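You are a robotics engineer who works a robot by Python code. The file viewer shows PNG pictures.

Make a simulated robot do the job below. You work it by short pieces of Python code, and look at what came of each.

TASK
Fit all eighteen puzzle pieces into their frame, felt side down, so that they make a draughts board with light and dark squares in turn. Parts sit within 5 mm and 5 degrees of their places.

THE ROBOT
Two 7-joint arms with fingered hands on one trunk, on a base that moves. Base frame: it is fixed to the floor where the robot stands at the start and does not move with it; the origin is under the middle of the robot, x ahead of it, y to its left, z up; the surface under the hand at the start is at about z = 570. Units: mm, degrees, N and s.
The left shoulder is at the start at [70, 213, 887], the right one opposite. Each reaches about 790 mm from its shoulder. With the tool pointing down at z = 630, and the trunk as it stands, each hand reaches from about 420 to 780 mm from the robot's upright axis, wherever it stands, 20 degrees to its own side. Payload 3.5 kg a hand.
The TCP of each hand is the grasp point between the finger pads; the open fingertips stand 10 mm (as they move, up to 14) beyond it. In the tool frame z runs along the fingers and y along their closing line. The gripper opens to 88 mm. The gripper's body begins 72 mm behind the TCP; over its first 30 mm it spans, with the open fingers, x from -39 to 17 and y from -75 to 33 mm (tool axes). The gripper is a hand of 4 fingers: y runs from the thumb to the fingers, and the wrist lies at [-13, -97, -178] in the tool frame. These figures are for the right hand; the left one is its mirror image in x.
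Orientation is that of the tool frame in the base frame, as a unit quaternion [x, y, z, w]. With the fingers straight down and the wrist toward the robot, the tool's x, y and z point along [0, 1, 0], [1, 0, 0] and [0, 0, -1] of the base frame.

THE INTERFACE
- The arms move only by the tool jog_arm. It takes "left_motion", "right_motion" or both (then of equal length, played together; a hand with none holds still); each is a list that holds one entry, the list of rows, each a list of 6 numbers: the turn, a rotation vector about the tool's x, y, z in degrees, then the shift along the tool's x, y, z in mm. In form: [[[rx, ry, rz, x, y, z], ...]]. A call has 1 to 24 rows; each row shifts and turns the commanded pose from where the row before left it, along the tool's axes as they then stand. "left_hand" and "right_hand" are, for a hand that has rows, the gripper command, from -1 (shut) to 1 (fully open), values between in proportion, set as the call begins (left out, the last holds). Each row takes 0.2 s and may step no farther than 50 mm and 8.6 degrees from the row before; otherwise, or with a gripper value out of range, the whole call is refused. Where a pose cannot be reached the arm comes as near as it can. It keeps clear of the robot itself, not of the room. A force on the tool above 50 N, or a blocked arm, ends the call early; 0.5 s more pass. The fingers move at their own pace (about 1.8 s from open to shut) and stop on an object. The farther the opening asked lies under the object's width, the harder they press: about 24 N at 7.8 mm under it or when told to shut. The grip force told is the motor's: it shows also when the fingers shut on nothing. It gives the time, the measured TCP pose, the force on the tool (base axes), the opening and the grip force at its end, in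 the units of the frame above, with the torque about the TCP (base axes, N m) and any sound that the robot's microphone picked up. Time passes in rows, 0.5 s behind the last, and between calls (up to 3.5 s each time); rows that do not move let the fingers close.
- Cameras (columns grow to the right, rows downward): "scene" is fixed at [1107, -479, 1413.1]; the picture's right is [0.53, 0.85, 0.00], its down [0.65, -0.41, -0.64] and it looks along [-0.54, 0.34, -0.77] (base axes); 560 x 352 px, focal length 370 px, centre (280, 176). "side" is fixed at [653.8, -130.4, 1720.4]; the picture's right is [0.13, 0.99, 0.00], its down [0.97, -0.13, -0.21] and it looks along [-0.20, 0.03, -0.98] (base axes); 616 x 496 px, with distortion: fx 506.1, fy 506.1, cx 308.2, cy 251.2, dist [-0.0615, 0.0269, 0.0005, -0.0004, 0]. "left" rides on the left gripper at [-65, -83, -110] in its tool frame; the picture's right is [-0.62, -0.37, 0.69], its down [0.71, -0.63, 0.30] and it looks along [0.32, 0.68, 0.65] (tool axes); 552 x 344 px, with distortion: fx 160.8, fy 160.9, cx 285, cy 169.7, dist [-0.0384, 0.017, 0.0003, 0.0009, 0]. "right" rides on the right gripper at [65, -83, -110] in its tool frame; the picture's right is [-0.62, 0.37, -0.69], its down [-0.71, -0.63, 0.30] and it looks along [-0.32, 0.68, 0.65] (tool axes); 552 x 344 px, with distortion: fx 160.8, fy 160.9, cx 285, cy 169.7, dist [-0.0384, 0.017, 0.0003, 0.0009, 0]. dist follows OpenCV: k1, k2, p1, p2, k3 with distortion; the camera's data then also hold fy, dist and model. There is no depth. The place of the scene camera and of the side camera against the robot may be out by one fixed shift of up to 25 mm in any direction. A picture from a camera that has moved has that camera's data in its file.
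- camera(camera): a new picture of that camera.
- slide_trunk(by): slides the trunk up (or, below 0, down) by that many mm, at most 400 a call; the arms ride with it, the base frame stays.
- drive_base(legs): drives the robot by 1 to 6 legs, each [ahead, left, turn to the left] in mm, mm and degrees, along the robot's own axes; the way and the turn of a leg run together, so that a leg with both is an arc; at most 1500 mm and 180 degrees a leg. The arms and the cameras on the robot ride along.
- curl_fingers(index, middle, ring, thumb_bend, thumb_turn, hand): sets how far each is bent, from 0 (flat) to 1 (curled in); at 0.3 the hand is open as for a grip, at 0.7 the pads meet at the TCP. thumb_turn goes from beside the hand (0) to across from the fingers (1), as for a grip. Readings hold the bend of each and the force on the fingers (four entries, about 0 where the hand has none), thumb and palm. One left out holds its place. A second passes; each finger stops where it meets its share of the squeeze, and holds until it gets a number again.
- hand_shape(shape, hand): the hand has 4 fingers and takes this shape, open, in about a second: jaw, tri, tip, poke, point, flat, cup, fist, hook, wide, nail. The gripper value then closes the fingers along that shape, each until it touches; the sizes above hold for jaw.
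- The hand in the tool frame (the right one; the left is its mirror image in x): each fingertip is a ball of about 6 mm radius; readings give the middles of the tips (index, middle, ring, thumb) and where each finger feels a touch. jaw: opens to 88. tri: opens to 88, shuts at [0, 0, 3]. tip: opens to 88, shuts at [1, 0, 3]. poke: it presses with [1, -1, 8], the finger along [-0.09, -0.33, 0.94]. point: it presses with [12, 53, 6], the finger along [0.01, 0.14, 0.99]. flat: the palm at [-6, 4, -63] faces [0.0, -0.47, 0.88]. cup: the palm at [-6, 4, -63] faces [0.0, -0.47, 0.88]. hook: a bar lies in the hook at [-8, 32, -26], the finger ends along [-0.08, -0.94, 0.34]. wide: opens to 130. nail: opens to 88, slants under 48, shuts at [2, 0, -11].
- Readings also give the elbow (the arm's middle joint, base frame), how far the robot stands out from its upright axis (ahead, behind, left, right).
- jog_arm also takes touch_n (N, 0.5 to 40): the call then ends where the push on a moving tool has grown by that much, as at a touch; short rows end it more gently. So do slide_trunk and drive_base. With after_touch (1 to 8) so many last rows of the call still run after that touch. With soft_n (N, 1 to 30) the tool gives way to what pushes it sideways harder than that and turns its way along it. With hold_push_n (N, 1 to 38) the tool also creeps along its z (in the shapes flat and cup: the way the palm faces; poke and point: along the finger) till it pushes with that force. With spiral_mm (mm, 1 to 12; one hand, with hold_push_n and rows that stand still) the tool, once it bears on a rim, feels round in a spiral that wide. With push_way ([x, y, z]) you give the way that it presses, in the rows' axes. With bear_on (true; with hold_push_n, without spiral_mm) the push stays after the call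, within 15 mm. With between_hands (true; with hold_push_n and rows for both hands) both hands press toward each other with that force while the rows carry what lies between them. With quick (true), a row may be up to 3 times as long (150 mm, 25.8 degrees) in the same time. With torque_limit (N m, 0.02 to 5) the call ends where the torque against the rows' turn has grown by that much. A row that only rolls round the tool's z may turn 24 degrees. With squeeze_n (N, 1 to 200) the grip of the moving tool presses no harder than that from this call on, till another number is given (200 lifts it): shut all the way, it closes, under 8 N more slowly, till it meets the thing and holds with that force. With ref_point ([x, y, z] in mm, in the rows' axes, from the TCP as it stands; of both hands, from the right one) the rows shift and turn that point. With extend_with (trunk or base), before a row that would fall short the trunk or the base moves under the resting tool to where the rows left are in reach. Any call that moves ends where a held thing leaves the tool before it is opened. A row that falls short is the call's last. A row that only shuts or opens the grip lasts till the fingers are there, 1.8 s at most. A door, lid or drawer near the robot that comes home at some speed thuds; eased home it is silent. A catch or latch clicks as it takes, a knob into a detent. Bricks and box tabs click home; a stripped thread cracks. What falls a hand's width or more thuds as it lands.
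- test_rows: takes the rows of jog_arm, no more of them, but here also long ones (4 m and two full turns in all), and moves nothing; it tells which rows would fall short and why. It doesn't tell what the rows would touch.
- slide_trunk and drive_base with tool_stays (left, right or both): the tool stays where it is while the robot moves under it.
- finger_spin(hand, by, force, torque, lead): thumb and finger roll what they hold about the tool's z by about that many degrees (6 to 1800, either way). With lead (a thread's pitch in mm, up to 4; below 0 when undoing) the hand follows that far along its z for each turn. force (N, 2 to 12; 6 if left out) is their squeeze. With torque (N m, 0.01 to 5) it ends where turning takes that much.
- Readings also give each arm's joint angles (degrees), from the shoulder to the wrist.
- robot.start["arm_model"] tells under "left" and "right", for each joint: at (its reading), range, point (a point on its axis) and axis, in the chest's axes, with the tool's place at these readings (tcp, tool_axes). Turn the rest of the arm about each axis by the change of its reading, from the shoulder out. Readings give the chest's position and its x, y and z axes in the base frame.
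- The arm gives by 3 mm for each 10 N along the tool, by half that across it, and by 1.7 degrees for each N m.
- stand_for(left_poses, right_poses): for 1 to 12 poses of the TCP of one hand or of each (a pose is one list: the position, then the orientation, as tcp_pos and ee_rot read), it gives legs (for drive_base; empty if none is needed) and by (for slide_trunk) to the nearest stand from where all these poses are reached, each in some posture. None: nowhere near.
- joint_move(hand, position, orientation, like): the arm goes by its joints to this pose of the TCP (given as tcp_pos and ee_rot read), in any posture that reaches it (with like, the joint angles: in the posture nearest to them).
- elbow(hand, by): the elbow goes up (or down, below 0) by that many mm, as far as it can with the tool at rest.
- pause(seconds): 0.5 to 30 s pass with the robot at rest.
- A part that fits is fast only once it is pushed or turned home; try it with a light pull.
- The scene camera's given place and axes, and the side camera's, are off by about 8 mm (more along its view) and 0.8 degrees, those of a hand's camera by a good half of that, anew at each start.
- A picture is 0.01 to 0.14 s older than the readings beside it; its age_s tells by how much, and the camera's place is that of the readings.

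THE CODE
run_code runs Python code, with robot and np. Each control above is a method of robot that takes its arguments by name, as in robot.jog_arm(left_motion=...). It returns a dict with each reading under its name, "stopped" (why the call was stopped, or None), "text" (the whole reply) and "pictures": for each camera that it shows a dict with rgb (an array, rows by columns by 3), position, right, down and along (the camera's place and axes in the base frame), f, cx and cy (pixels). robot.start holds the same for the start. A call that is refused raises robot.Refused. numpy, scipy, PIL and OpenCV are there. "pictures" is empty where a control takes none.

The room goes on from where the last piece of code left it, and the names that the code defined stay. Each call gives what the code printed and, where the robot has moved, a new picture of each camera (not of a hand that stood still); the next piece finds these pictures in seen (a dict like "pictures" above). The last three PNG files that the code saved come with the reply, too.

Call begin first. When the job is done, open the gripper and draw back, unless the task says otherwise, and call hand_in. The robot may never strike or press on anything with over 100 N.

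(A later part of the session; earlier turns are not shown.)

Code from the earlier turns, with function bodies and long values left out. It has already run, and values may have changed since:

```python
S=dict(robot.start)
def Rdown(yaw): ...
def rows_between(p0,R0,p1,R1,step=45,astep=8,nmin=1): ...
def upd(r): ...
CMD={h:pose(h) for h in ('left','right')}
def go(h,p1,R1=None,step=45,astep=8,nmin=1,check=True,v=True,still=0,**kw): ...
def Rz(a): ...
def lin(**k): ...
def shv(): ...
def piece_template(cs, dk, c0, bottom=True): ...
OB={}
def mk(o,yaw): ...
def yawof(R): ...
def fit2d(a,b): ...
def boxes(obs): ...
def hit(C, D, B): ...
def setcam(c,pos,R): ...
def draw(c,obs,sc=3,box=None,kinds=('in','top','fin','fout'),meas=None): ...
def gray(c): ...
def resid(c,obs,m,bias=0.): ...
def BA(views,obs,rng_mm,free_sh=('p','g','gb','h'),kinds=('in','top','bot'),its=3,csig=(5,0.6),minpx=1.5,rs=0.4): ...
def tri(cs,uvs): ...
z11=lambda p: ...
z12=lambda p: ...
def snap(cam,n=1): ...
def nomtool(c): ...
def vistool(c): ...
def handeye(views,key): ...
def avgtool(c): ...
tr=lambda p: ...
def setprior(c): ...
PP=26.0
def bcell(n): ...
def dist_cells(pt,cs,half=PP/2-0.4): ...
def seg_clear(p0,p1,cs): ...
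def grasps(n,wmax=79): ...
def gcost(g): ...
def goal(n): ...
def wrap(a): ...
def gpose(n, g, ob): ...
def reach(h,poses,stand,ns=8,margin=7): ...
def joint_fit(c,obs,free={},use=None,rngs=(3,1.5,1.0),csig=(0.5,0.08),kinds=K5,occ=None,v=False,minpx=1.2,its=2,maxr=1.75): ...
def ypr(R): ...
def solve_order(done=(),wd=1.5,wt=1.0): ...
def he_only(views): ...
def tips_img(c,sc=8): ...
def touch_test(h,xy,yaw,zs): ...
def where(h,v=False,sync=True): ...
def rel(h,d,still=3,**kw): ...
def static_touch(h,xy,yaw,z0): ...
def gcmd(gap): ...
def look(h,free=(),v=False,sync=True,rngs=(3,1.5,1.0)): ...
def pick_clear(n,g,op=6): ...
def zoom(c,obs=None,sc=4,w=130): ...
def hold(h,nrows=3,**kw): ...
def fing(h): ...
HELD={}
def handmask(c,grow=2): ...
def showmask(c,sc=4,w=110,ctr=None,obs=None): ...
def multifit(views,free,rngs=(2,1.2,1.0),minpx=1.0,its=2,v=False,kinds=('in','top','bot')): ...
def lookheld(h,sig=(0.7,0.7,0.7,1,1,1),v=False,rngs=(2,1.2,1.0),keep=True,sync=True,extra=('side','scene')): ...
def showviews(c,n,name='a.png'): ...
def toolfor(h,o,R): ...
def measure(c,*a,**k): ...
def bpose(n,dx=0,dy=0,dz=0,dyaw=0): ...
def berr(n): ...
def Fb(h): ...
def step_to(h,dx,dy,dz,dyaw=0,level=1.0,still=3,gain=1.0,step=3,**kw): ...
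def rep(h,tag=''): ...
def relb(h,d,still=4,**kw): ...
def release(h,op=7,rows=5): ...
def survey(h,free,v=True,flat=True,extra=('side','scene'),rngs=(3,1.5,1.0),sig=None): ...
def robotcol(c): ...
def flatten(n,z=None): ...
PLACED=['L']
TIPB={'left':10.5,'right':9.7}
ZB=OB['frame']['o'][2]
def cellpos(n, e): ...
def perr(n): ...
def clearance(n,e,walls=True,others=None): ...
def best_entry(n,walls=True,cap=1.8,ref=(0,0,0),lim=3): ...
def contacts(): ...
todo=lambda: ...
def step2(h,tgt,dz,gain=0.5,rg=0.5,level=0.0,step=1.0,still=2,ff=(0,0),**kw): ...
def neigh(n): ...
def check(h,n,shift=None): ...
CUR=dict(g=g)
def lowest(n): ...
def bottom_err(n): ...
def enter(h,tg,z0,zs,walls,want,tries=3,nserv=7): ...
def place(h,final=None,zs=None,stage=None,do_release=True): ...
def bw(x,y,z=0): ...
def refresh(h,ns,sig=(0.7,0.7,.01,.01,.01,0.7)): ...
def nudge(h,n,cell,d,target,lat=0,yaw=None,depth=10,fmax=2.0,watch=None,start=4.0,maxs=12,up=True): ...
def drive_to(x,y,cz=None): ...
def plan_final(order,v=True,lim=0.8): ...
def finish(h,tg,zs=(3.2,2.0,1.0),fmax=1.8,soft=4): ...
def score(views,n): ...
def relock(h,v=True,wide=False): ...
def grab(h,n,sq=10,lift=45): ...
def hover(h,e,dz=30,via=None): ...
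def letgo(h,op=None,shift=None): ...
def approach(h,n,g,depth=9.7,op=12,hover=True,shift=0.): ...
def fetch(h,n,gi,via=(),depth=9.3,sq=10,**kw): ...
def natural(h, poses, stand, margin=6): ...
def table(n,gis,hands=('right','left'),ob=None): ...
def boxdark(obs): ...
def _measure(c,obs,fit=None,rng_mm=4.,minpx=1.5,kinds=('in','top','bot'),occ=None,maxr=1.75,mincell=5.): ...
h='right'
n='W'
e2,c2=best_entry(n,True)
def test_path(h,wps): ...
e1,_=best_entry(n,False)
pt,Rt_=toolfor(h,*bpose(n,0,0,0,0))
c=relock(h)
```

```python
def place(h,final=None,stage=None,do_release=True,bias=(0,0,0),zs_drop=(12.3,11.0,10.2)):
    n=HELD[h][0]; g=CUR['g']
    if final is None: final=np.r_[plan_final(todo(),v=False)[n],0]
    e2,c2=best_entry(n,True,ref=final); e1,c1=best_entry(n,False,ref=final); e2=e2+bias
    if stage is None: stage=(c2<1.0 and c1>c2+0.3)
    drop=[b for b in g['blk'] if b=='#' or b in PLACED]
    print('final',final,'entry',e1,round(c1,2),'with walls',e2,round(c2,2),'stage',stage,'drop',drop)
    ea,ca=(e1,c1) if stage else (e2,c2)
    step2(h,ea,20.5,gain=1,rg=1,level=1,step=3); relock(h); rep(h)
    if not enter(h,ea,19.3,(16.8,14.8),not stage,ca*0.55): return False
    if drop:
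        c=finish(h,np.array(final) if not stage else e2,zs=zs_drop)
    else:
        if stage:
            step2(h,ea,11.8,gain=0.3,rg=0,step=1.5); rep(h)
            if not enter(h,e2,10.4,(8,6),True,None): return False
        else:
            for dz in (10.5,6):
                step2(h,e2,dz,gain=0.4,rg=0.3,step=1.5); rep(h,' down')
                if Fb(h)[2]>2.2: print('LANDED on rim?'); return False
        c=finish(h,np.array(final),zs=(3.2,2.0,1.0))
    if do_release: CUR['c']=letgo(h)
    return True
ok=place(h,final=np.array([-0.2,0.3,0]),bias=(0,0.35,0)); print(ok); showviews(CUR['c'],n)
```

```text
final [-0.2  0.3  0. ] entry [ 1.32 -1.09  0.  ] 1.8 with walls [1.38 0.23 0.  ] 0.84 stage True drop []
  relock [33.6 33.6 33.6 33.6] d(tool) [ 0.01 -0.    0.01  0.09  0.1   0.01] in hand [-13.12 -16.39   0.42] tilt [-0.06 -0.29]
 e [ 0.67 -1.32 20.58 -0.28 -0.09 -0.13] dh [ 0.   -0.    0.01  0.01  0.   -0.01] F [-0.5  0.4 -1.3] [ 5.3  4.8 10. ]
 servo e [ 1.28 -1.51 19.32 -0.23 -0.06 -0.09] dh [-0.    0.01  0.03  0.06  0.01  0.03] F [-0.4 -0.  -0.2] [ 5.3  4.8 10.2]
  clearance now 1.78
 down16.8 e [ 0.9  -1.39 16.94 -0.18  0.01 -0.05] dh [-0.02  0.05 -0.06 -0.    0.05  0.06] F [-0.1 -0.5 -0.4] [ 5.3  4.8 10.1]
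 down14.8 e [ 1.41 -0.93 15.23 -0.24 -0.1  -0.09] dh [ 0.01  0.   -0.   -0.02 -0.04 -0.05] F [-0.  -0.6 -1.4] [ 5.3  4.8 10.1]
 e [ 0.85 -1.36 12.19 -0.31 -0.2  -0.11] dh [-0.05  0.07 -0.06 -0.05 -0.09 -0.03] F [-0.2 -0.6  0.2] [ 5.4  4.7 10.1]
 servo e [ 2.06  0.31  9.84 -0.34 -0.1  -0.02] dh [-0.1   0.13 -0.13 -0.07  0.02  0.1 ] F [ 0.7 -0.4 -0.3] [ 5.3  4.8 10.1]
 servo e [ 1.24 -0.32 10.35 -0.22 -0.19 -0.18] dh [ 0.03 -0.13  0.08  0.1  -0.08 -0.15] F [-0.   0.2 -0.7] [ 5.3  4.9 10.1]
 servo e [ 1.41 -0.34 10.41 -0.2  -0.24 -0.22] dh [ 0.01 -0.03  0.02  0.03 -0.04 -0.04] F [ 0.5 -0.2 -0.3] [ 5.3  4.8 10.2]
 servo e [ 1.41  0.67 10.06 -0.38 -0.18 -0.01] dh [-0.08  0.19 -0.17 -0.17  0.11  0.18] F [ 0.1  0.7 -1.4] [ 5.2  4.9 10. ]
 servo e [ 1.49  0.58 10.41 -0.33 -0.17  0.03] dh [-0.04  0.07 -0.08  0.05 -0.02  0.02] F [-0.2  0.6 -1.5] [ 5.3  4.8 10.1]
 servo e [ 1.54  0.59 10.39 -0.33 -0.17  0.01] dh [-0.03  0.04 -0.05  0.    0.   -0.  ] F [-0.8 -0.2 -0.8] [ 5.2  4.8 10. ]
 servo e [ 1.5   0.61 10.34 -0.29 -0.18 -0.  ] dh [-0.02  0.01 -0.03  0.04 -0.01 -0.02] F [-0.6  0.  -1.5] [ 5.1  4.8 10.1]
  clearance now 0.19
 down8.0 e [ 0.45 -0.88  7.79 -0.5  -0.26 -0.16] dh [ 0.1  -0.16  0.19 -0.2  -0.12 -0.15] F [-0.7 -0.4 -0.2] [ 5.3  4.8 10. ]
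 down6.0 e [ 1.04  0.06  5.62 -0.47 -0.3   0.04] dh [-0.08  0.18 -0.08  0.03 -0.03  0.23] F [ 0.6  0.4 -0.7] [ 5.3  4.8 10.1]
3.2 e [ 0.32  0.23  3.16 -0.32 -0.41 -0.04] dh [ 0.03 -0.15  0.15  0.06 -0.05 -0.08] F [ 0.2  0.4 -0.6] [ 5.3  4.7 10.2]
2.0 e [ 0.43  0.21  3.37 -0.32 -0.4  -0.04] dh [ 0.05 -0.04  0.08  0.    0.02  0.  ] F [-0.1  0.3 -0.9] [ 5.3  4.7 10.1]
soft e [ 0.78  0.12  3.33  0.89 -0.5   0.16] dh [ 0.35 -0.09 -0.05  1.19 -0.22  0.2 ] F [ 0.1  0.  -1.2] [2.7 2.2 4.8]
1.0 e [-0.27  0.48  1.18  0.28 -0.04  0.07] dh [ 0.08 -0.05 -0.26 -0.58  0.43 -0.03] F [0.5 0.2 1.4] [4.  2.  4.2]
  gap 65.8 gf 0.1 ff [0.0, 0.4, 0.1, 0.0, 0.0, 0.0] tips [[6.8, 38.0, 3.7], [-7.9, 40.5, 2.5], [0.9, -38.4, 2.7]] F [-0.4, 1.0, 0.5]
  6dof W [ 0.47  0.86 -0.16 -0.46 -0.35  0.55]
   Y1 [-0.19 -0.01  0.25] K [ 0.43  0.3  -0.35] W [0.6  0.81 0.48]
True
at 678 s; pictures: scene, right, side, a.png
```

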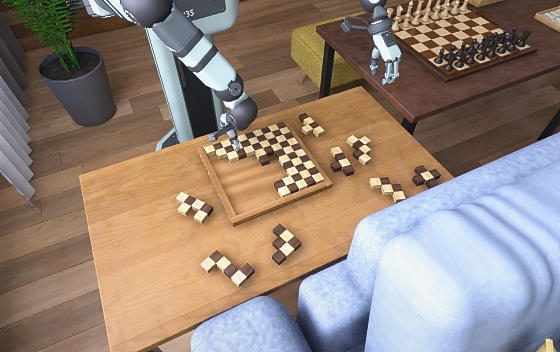

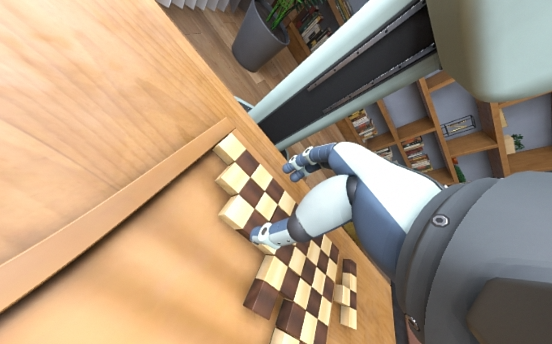

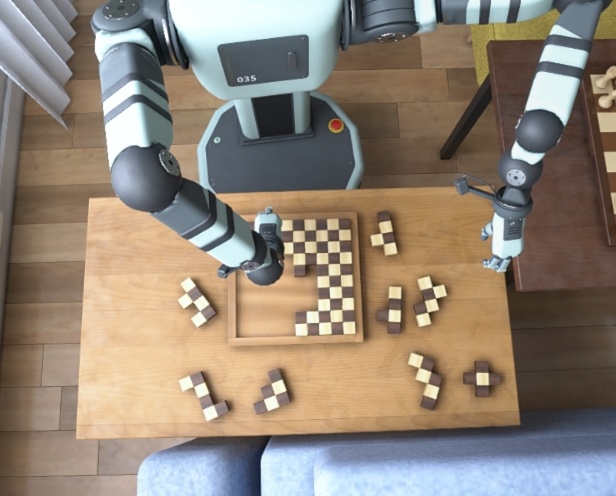

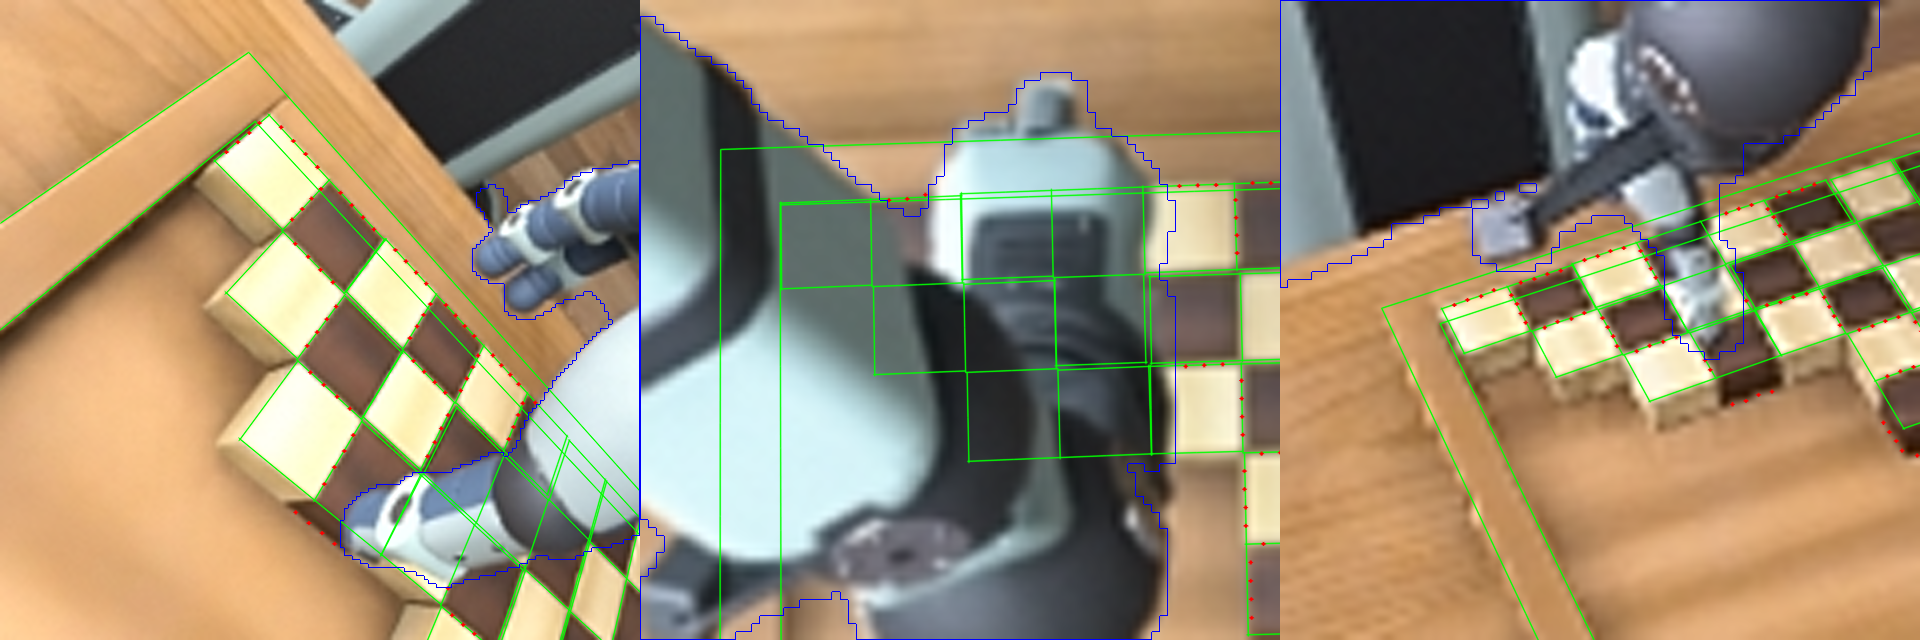

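```python
go(h,[430,-280,670],Rdown(110),v=False); go(h,[480,-260,660],Rdown(60),v=False)
upd(robot.hand_shape(shape='poke',hand=h)); hold(h,3)
c=refresh(h,list(PLACED)); print(' '.join('%s %s'%(k,perr(k)) for k in PLACED))
c=nudge(h,'W',(1,1),(-1,0),-0.4,lat=2,yaw=60,watch=['W','Y1','K'])
c=nudge(h,'K',(4,5),(-1,0),-0.2,lat=3,yaw=60,watch=['K','T','Q','R','W'])
plan_final(todo())
```

```text
L [ 0.28  0.68 -0.29] V [-0.27  0.04  0.7 ] Z2 [0.57 0.13 0.5 ] Z1 [0.91 0.3  0.49] Q [ 1.    0.39 -0.78] R [ 0.45  0.93 -0.11] T [ 0.12  0.96 -0.19] Y1 [-0.03  0.11  0.34] K [ 0.36  0.36 -0.28] W [0.78 0.86 0.61]
   push W [0.54 0.84 0.64] Y1 [-0.24  0.12  0.34] K [ 0.34  0.35 -0.25] f 0.1
   push W [0.54 0.89 0.64] Y1 [-0.23  0.2   0.34] K [ 0.4   0.36 -0.22] f 0.0
   push W [0.55 0.83 0.64] Y1 [-0.25  0.11  0.38] K [ 0.36  0.34 -0.18] f 0.1
   push W [0.58 0.85 0.63] Y1 [-0.24  0.18  0.36] K [ 0.38  0.36 -0.2 ] f 0.1
   push W [0.56 0.86 0.58] Y1 [-0.28  0.14  0.35] K [ 0.32  0.37 -0.25] f 0.0
   push W [0.54 0.9  0.58] Y1 [-0.3   0.21  0.34] K [ 0.32  0.38 -0.24] f 0.0
   push W [-0.26  0.63  0.02] Y1 [-0.31  0.18  0.29] K [ 0.36  0.38 -0.35] f 0.2
  after W [-0.15  0.55 -0.06] Y1 [-0.25  0.13  0.34] K [ 0.36  0.32 -0.34]
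   push K [ 0.29  0.24 -0.27] T [ 0.06  0.92 -0.19] Q [ 0.97  0.41 -0.84] R [ 0.44  0.97 -0.12] W [-0.22  0.55 -0.38] f 0.0
   push K [ 0.24  0.25 -0.27] T [ 0.06  0.9  -0.19] Q [ 0.95  0.43 -0.76] R [ 0.46  0.93 -0.08] W [-0.22  0.58 -0.34] f 0.0
   push K [ 0.24  0.24 -0.28] T [ 0.06  0.91 -0.19] Q [ 0.96  0.43 -0.75] R [ 0.45  0.95 -0.1 ] W [-0.23  0.58 -0.33] f 0.0
   push K [ 0.2   0.22 -0.3 ] T [ 0.01  0.88 -0.17] Q [ 0.91  0.39 -0.64] R [ 0.43  0.87 -0.07] W [-0.27  0.56 -0.35] f 0.0
   push K [ 0.18  0.24 -0.25] T [ 0.    0.88 -0.18] Q [ 0.89  0.36 -0.77] R [ 0.41  0.88 -0.03] W [-0.27  0.52 -0.36] f 0.0
   push K [-0.6   0.26 -0.32] T [-0.01  0.84 -0.18] Q [ 0.89  0.39 -0.68] R [ 0.4   0.86 -0.08] W [-0.26  0.5  -0.33] f 0.2
  after K [-0.59  0.27 -0.28] T [ 0.03  0.86 -0.18] Q [ 0.92  0.35 -0.76] R [ 0.41  0.97 -0.11] W [-0.15  0.44 -0.25]
S (-0.4,0.2) t 1.6 1.6 | F (-0.0,-0.0) t 0.9 0.7 | A (0.1,0.7) t 1.1 1.6 | Y3 (-0.0,-0.0) t 1.6 1.0 | X (-0.4,-0.0) t 1.6 1.6 | Y2 (-0.4,-0.0) t 1.1 0.9 | H (-0.0,-0.0) t 1.1 1.2 | M (-0.0,-0.0) t 0.7 1.0
at 705 s; pictures: scene, right, side
```

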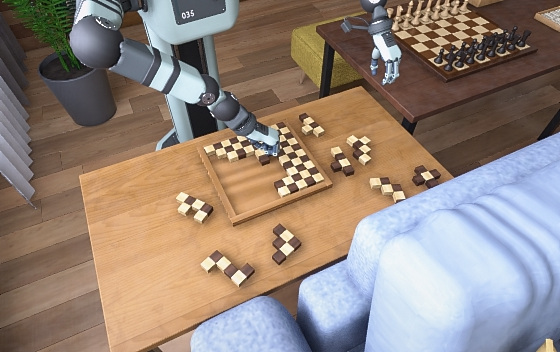

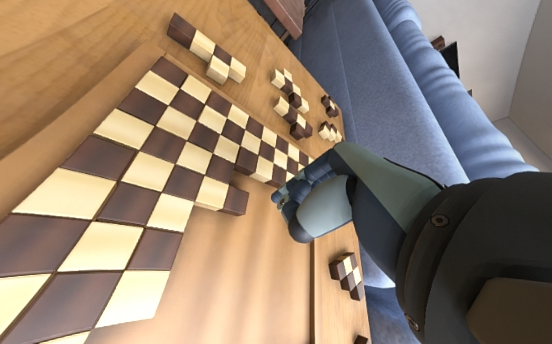

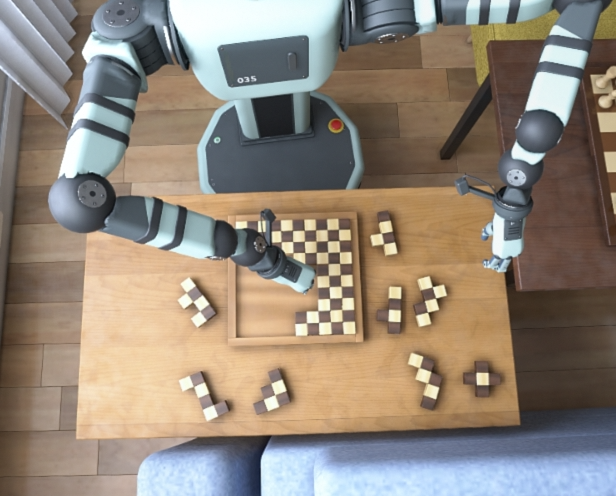

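```python
go('right',[500,-350,720],Rdown(20),v=False); upd(robot.hand_shape(shape='tri',hand='right'))
go('left',[520,150,780],Rdown(0),v=False)
drive_to(100,-10,945)
h='right'; n='S'; c=fetch(h,n,3,via=[([620,-330,680],-40)]); showviews(c,n)
e2,c2=best_entry(n,True); print(e2,c2)
pt,Rt_=toolfor(h,*bpose(n,0,0,0,0)); print(pt,S['right_elbow'])
print(test_path(h,[(pt+[0,0,45],Rt_),(pt,Rt_)]))
```

```text
base [94.5, -8.4, 0.1] None
chest [98.1, -9.3, 946.4] None
clear (np.float64(76.0), 'A')
above err [-0.02 -0.57 -0.41] 0.18 gap 37.6
at err [ 0.1   0.01 -0.48] [-0.21  0.26 -0.36] [0.0, 0.0, 0.0, 0.0, 0.1, 0.1]
  gap 18.6 gf 9.9 ff [5.5, 4.4, 0.0, 0.0, 9.6, 0.0] tips [[6.8, 15.7, 3.8], [-6.7, 15.6, 2.7], [0.1, -18.4, 2.3]] F [-0.8, -1.4, -0.4]
  relock [34. 34. 34. 34.] d(tool) [-0.06 -0.66  0.85  1.72  0.12 -1.68] in hand [-7.08 -0.64  1.19] tilt [0.32 1.6 ]
  gap 18.9 gf 9.7 ff [5.7, 3.9, 0.0, 0.0, 9.7, 0.0] tips [[6.8, 15.7, 3.8], [-7.9, 15.3, 2.9], [1.4, -18.2, 3.2]] F [-0.4, 0.3, 0.1]
[97.9, 15.1, 39.7, 51.0, 70.5, -0.9, 23.4]
[ 1.02 -0.88 -0.  ] 1.8000074620774131
[ 473.59 -155.65  600.53] [456.8, -278.9, 962.5]
('every row is in reach', 6)
at 727 s; pictures: scene, right, left, side, a.png
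```

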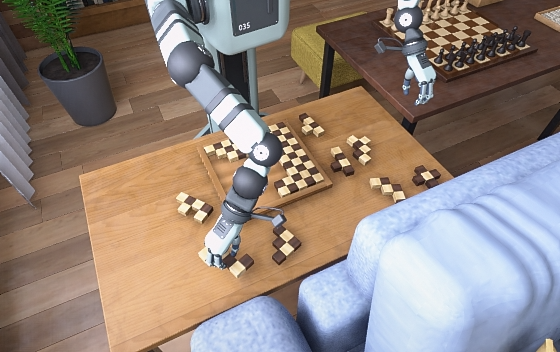

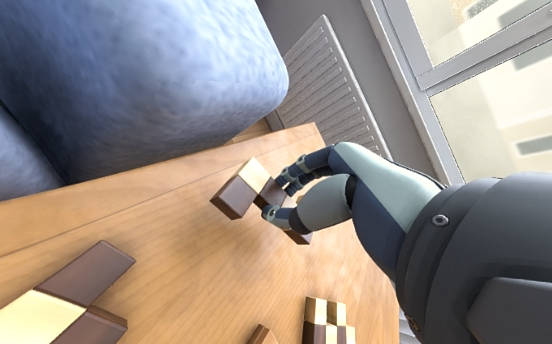

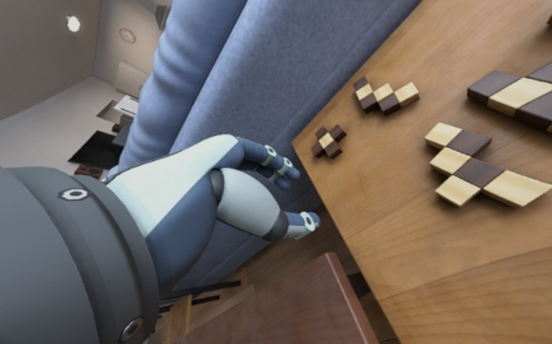

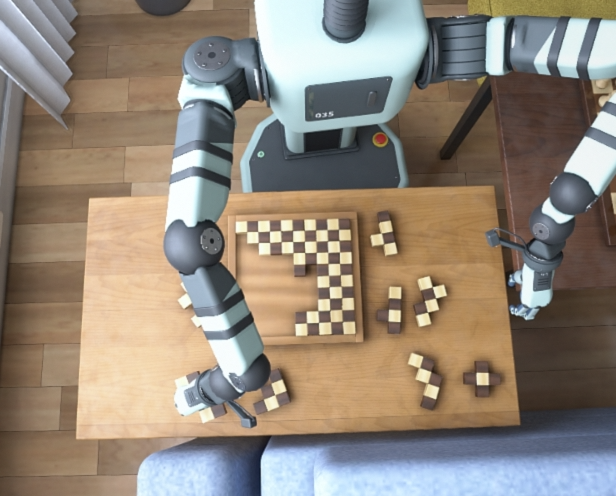

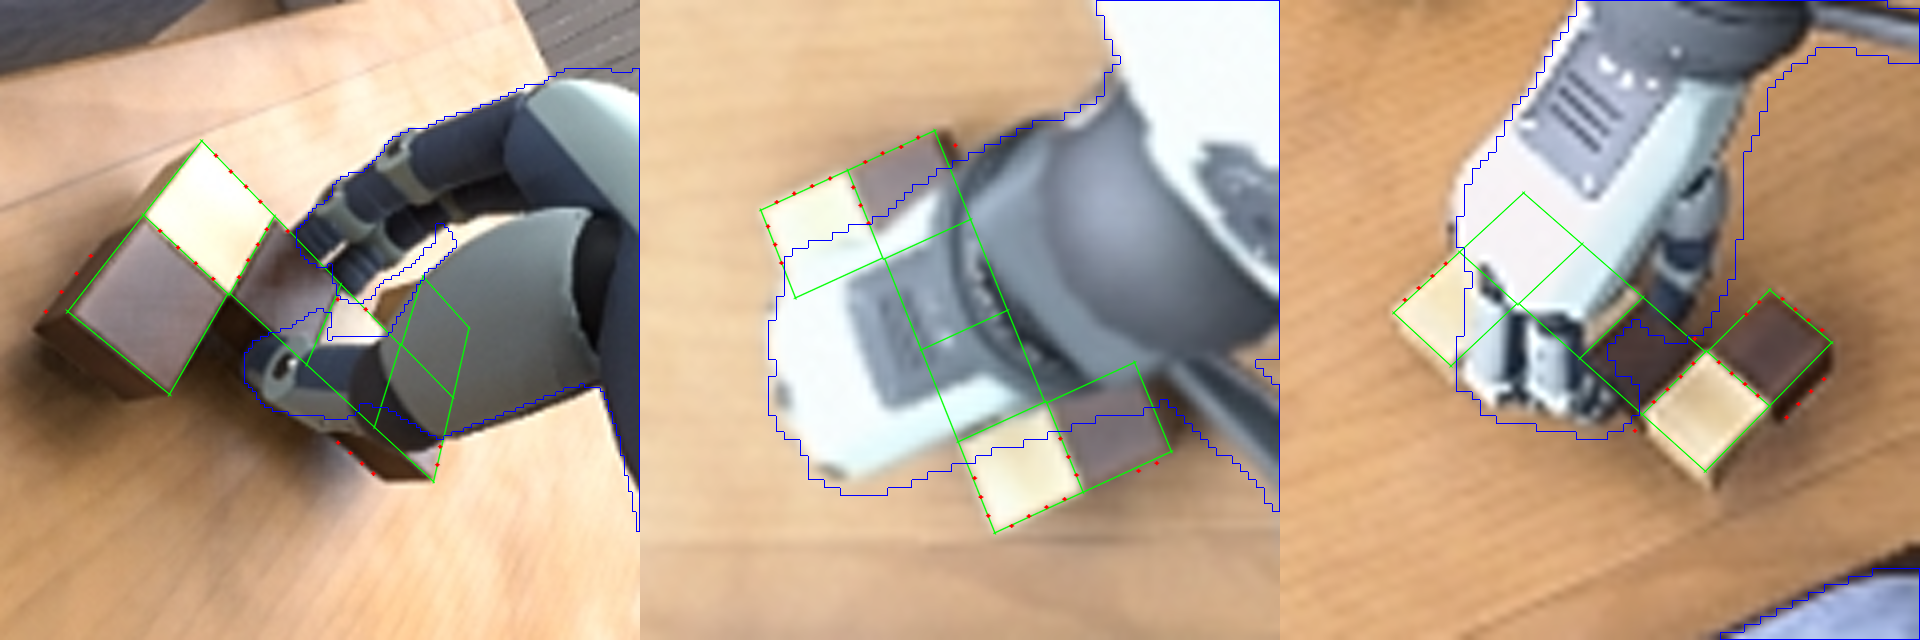

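```python
c=hover(h,e2+[0.8,0,0],25)
ok=place(h,final=np.array([0.1,0.0,0]),bias=(0.8,0,0)); print(ok); showviews(CUR['c'],n)
```

```text
relock [38.2 38.2 37.6 38.2] d(tool) [ 0.25 -0.6  -0.58  0.2  -1.05  0.52] in hand [-6.82 -1.25  0.62] tilt [0.98 0.3 ]
[116.5, -9.7, 41.2, 108.4, 70.8, -26.9, 106.2]
hover e [ 1.31 -0.04 26.22  0.3  -0.14  0.13] dh [-0.03 -0.04 -0.04 -0.02 -0.04  0.03] F [-0.   0.1 -0.3] [5.2 3.9 9.1]
final [0.1 0.  0. ] entry [ 1.02 -0.88  0.  ] 1.8 with walls [ 1.82 -0.88  0.  ] 1.8 stage False drop []
  relock [35.7 35.5 18.8 36. ] d(tool) [ 0.07 -0.09 -0.09 -0.3   0.11  0.01] in hand [-6.77 -1.29  0.57] tilt [ 0.06 -0.39]
 e [ 1.87 -0.17 20.06 -0.45  0.02 -0.2 ] dh [-0.    0.   -0.   -0.05  0.01 -0.  ] F [-0.  -0.7 -1.2] [5.2 3.8 9.1]
  clearance now 1.13
 down16.8 e [ 1.7  -0.04 16.81 -0.3  -0.07 -0.36] dh [-0.05  0.07 -0.13  0.1  -0.1  -0.15] F [-0.5  0.6 -1.3] [5.2 3.9 9.2]
 down14.8 e [ 1.66 -0.29 15.03 -0.25 -0.25 -0.34] dh [-0.04 -0.01 -0.1   0.06 -0.2   0.05] F [ 0.3 -0.4  0.1] [5.2 3.8 9. ]
 down e [ 1.76 -0.61 10.24 -0.19 -0.35 -0.34] dh [-0.06  0.03 -0.04  0.01 -0.1  -0.  ] F [-0.7 -0.3 -0.2] [5.2 3.8 9. ]
 down e [ 1.9  -0.61  5.59 -0.18 -0.6  -0.14] dh [ 0.12 -0.03  0.01  0.03 -0.22  0.17] F [ 0.3 -0.6 -0.3] [5.2 4.  9. ]
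3.2 e [ 0.78 -0.36  3.65 -0.19 -0.56 -0.09] dh [-0.12 -0.11 -0.06 -0.03  0.01  0.07] F [ 0.6  0.5 -0.1] [5.7 3.7 9.5]
2.0 e [ 0.35 -0.06  1.97 -0.2  -0.69  0.61] dh [ 0.15  0.15  0.15  0.03 -0.17  0.19] F [-0.3 -0.3  0.1] [6.  3.7 9.7]
soft e [ 0.78  0.19  2.2  -0.83 -0.49 -0.05] dh [ 0.33  0.2   0.07 -0.62  0.26 -0.65] F [0.2 0.3 0. ] [2.9 1.7 4.4]
1.0 e [ 0.07  0.49  1.64 -0.68 -0.31 -0.36] dh [ 0.14 -0.04  0.05  0.15  0.15 -0.29] F [0.9 0.7 0. ] [3.  1.8 4.5]
fine e [ 0.29  0.18  1.16 -0.42 -0.17 -0.14] dh [-0.11 -0.08  0.16  0.26  0.11  0.21] F [0.5 0.  1.1] [2.8 1.4 4.1]
  gap 34.8 gf 0.0 ff [0.0, 0.0, 0.1, 0.0, 0.0, 0.0] tips [[8.3, 23.5, 3.2], [-6.8, 24.1, 4.3], [-0.4, -25.6, 1.9]] F [0.7, 0.1, -0.3]
  6dof S [ 0.35 -0.11  0.39  0.82 -0.13  0.85]
   K [-0.57  0.43 -0.59] W [-0.19  0.73 -0.28] S [ 0.25 -0.2   0.75]
True
at 748 s; pictures: scene, right, side, a.png
```

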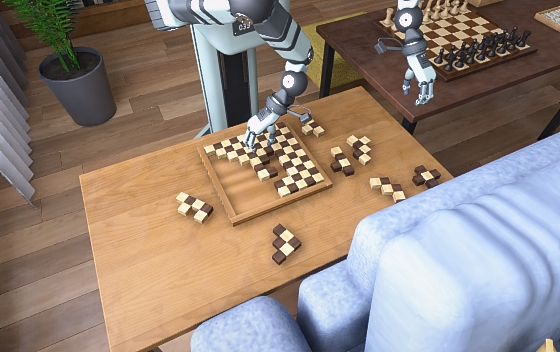

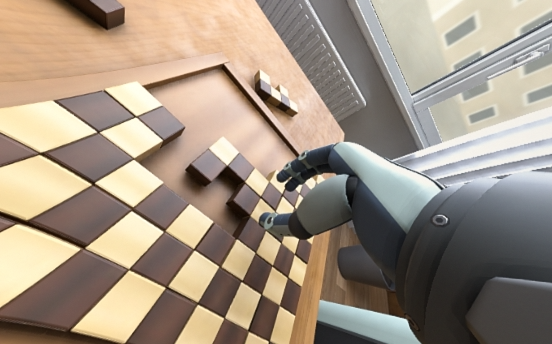

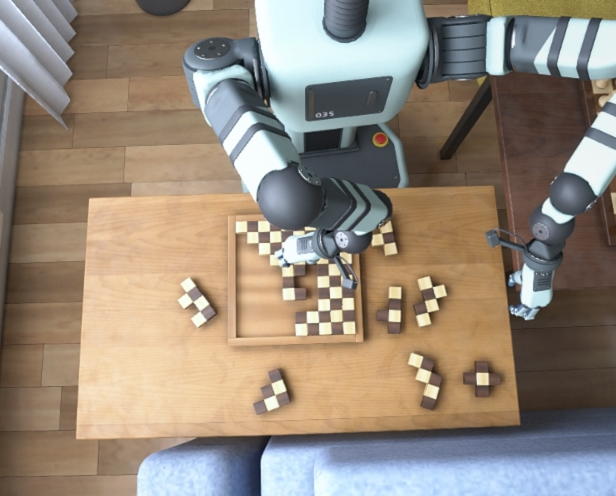

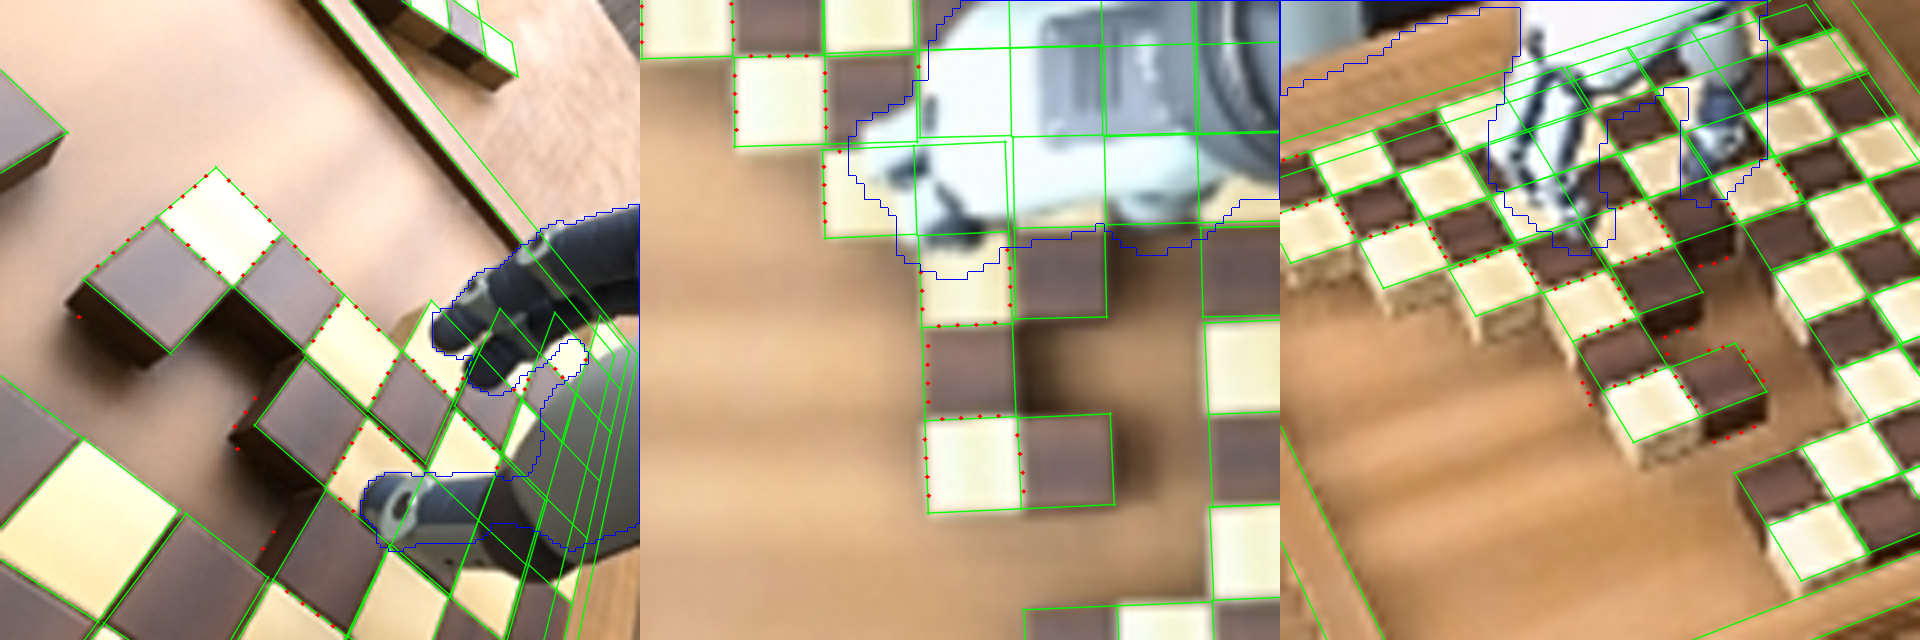

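```python
def full_survey(h,poses,ns=None):
    vs=[]
    for p_,yw in poses:
        try: go(h,p_,Rdown(yw),still=3,v=False)
        except RuntimeError as e: print('skip',p_,yw,str(e)[:100]); continue
        c,_=where(h); vs.append(c)
    fx=[snap('side',3),snap('scene',3)]; ns=ns or list(PLACED)
    for it in range(2):
        sd=multifit(vs+fx,{k:(.7,.7,.01,.01,.01,.7) for k in ns},rngs=(1.5,1.0))
        for k in ns: flatten(k)
        for c in vs: joint_fit(c,OB,rngs=(1.0,))
    CMD[h]=vistool(vs[-1])
    print(' '.join('%s %s'%(k,perr(k)) for k in ns)); return vs+fx
go(h,[490,-200,660],Rdown(-50),v=False)
vs=full_survey(h,[([510,-190,640],-10),([520,-150,640],40),([540,-200,650],80),([520,-380,670],100)])
print(best_entry('F')); plan_final(todo())
```

```text
L [ 0.27  0.53 -0.05] V [-0.29  0.11  0.71] Z2 [ 0.56 -0.01  0.56] Z1 [0.86 0.26 0.25] Q [ 1.07  0.43 -0.63] R [ 0.47  0.94 -0.18] T [ 0.13  0.91 -0.22] Y1 [-0.04  0.17  0.27] K [-0.48  0.35 -0.38] W [-0.12  0.6  -0.33] S [0.08 0.03 0.68]
(array([-0.2 ,  0.13, -0.  ]), np.float64(0.34747864453041705))
F (-0.0,-0.0) t 0.7 0.3 | A (0.1,0.6) t 0.8 1.6 | Y3 (-0.0,-0.3) t 1.6 1.1 | X (0.2,-0.3) t 1.6 1.6 | Y2 (-0.0,-0.3) t 0.8 0.8 | H (0.2,-0.3) t 0.8 1.3 | M (-0.0,-0.0) t 0.7 0.7
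at 758 s; pictures: scene, right, side
```

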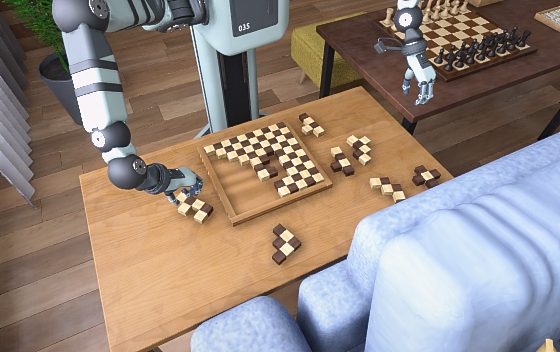

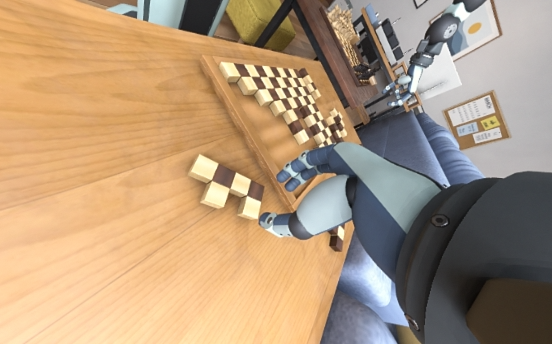

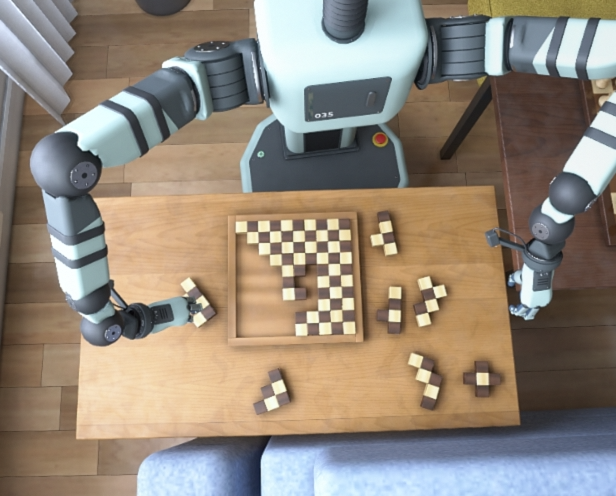

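```python
def cellerr(n,cell):
    e=perr(n); r=(np.array(cell)-4.5)*PP-bcell(n).mean(0); return e[:2]+np.radians(e[2])*np.array([-r[1],r[0]])
def nudge(h,n,cell,d,target,lat=0,yaw=None,depth=10,fmax=1.8,watch=None,start=3.0,maxs=12,up=True,v=False):
    d=np.array(d,float); ax=int(abs(d[1])>0.5); watch=watch or neigh(n); Rf=OB['frame']['R']
    cur=lambda:cellerr(n,cell)[ax]
    pc=(np.array(cell)-4.5)*PP+cellerr(n,cell)-d*(12.6+6.5+start)+np.eye(2)[1-ax]*lat
    R=CMD[h][1] if yaw is None else Rdown(yaw)
    R=Rdown(yawof(R@Rdown(0).T))
    tip=np.array(S[h+'_fingertips'][0])*[1,1,0]; tb=TIPB[h]-0.5
    P_=lambda z:bw(*pc,z+tb)-R@tip
    if CMD[h][0][2]<ZB+tb+5: rel(h,[0,0,ZB+tb+8-CMD[h][0][2]],still=0)
    go(h,P_(14),R,still=1,v=False); where(h); go(h,P_(4),R,step=4,still=2,v=False,check=False); where(h)
    r=go(h,P_(-depth),R,step=3,still=2,v=False,check=False,touch_n=3)
    if r['stopped']: print('nudge descent stopped',r['stopped']); rel(h,[0,0,25]); return
    c=refresh(h,watch); e0=cur(); tr_=[]
    for i in range(maxs):
        left=(target-cur())*d[ax]
        if left<0.3: break
        moved=abs(cur()-e0)>0.25
        st=1.5 if i==0 else 0.8 if (not moved or left>1.2) else 0.5
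        relb(h,np.r_[d*st,0],still=2); c=refresh(h,watch); f=S[h+'_finger forces'][0]; tr_.append('%.2f/%.1f'%(cur(),f))
        if f>fmax: break
    relb(h,np.r_[-d*3,0],still=0); rel(h,[0,0,depth+(30 if up else 8)],step=8,still=1); c=refresh(h,watch)
    print(n,cell,'from %.2f'%e0,' '.join(tr_),'\n  after',' '.join('%s %s'%(k,perr(k)) for k in watch)); return c
go(h,[520,-200,660],Rdown(40),v=False); upd(robot.hand_shape(shape='poke',hand=h)); hold(h,3)
c=nudge(h,'S',(6,5),(0,-1),-0.6,yaw=20,watch=['S','K','W'],up=False)
c=nudge(h,'Z2',(7,7),(0,1),0.8,yaw=20,watch=['Z2','V','L','Z1'],up=False)
c=nudge(h,'Q',(4,7),(0,1),0.9,yaw=20,watch=['Q','Z1','K','R'])
print(best_entry('F')); plan_final(todo())
```

```text
S (6, 5) from 0.48 0.47/0.0 0.45/0.0 -0.55/0.1 
  after S [ 0.11 -0.79  0.12] K [-0.5   0.3  -0.34] W [-0.12  0.66  0.08]
Z2 (7, 7) from -0.21 -0.14/0.0 -0.22/0.1 -0.15/0.1 -0.20/0.0 -0.14/0.1 0.72/0.3 
  after Z2 [0.16 0.76 0.09] V [-0.18  0.08  0.53] L [ 0.27  0.4  -0.06] Z1 [0.9  0.25 0.19]
Q (4, 7) from 0.16 0.16/0.0 0.17/0.0 0.24/0.1 0.61/0.1 
  after Q [ 1.04  0.63 -0.07] Z1 [0.92 0.25 0.18] K [-0.45  0.24 -0.36] R [ 0.45  0.92 -0.2 ]
(array([0.03, 0.22, 0.1 ]), np.float64(0.8544405403739569))
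F (-0.0,-0.0) t 0.8 0.9 | A (0.1,0.7) t 0.8 1.6 | Y3 (-0.0,-0.4) t 1.6 1.2 | X (-0.1,-0.4) t 1.6 1.6 | Y2 (-0.1,-0.4) t 1.0 0.7 | H (-0.0,-0.4) t 1.0 1.4 | M (-0.0,-0.0) t 0.7 0.6
at 788 s; pictures: scene, right, side
```

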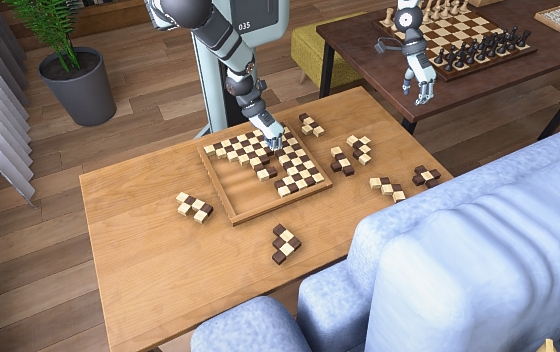

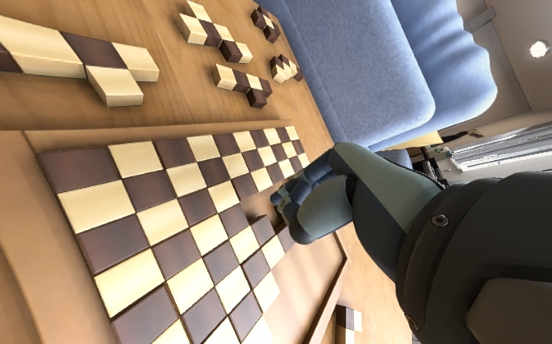

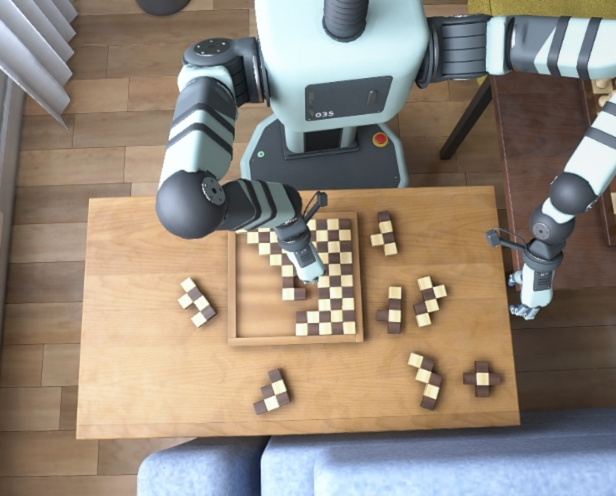

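```python
go(h,[520,-300,680],Rdown(70),v=False); upd(robot.hand_shape(shape='tri',hand=h))
n='F'; c=fetch(h,n,3,depth=9.0); showviews(c,n)
e2,c2=best_entry(n,True); print(e2,c2)
c=hover(h,e2,25); c=relock(h); print(berr(n)); showviews(c,n,'b.png')
```

```text
clear (99, None)
above err [-0.19 -0.71 -1.05] 0.55 gap 64.2
at err [-0.28 -0.39  0.08] [-0.19 -0.49  0.2 ] [0.2, 0.1, 0.1, 0.0, 0.1, 0.0]
  gap 45.1 gf 9.9 ff [4.1, 5.1, 0.0, 0.0, 9.1, 0.0] tips [[7.0, 28.4, 2.7], [-7.1, 28.0, 3.5], [-0.3, -31.5, 2.5]] F [0.5, -0.5, 0.2]
  relock [39.8 39.8 39.8 19.7] d(tool) [-0.22 -1.91  0.42  0.49  0.64 -0.33] in hand [-16.97   2.67   1.35] tilt [ 0.32 -0.86]
  gap 45.1 gf 9.5 ff [4.1, 5.1, 0.0, 0.0, 9.4, 0.0] tips [[7.0, 28.4, 2.7], [-7.1, 28.0, 3.5], [-0.3, -31.5, 2.5]] F [0.5, -0.3, -1.1]
[125.4, 39.9, -5.2, 90.0, 0.7, -61.0, -152.6]
[0.03 0.22 0.1 ] 0.8544405403739569
  relock [37.1 37.1 17.8 37.1] d(tool) [-0.31  0.5   0.43 -0.35  0.25 -0.16] in hand [-17.28   3.18   1.78] tilt [0.4  0.56]
[120.9, 34.8, 26.5, 121.2, 2.9, -7.4, -98.6]
hover e [ 0.01 -1.27 24.53 -0.33  0.11  0.26] dh [ 0.03  0.04 -0.04  0.09  0.08  0.06] F [-1.   0.  -0.3] [4.3 5.3 9.5]
  relock [31.8 31.8 16.4 31.8] d(tool) [-0.    0.    0.   -0.07 -0.01 -0.  ] in hand [-17.3    3.23   1.82] tilt [ 0.13 -0.24]
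[ 0.01 -1.26 24.52 -0.25  0.1   0.27]
at 805 s; pictures: scene, right, side, a.png, b.png
```

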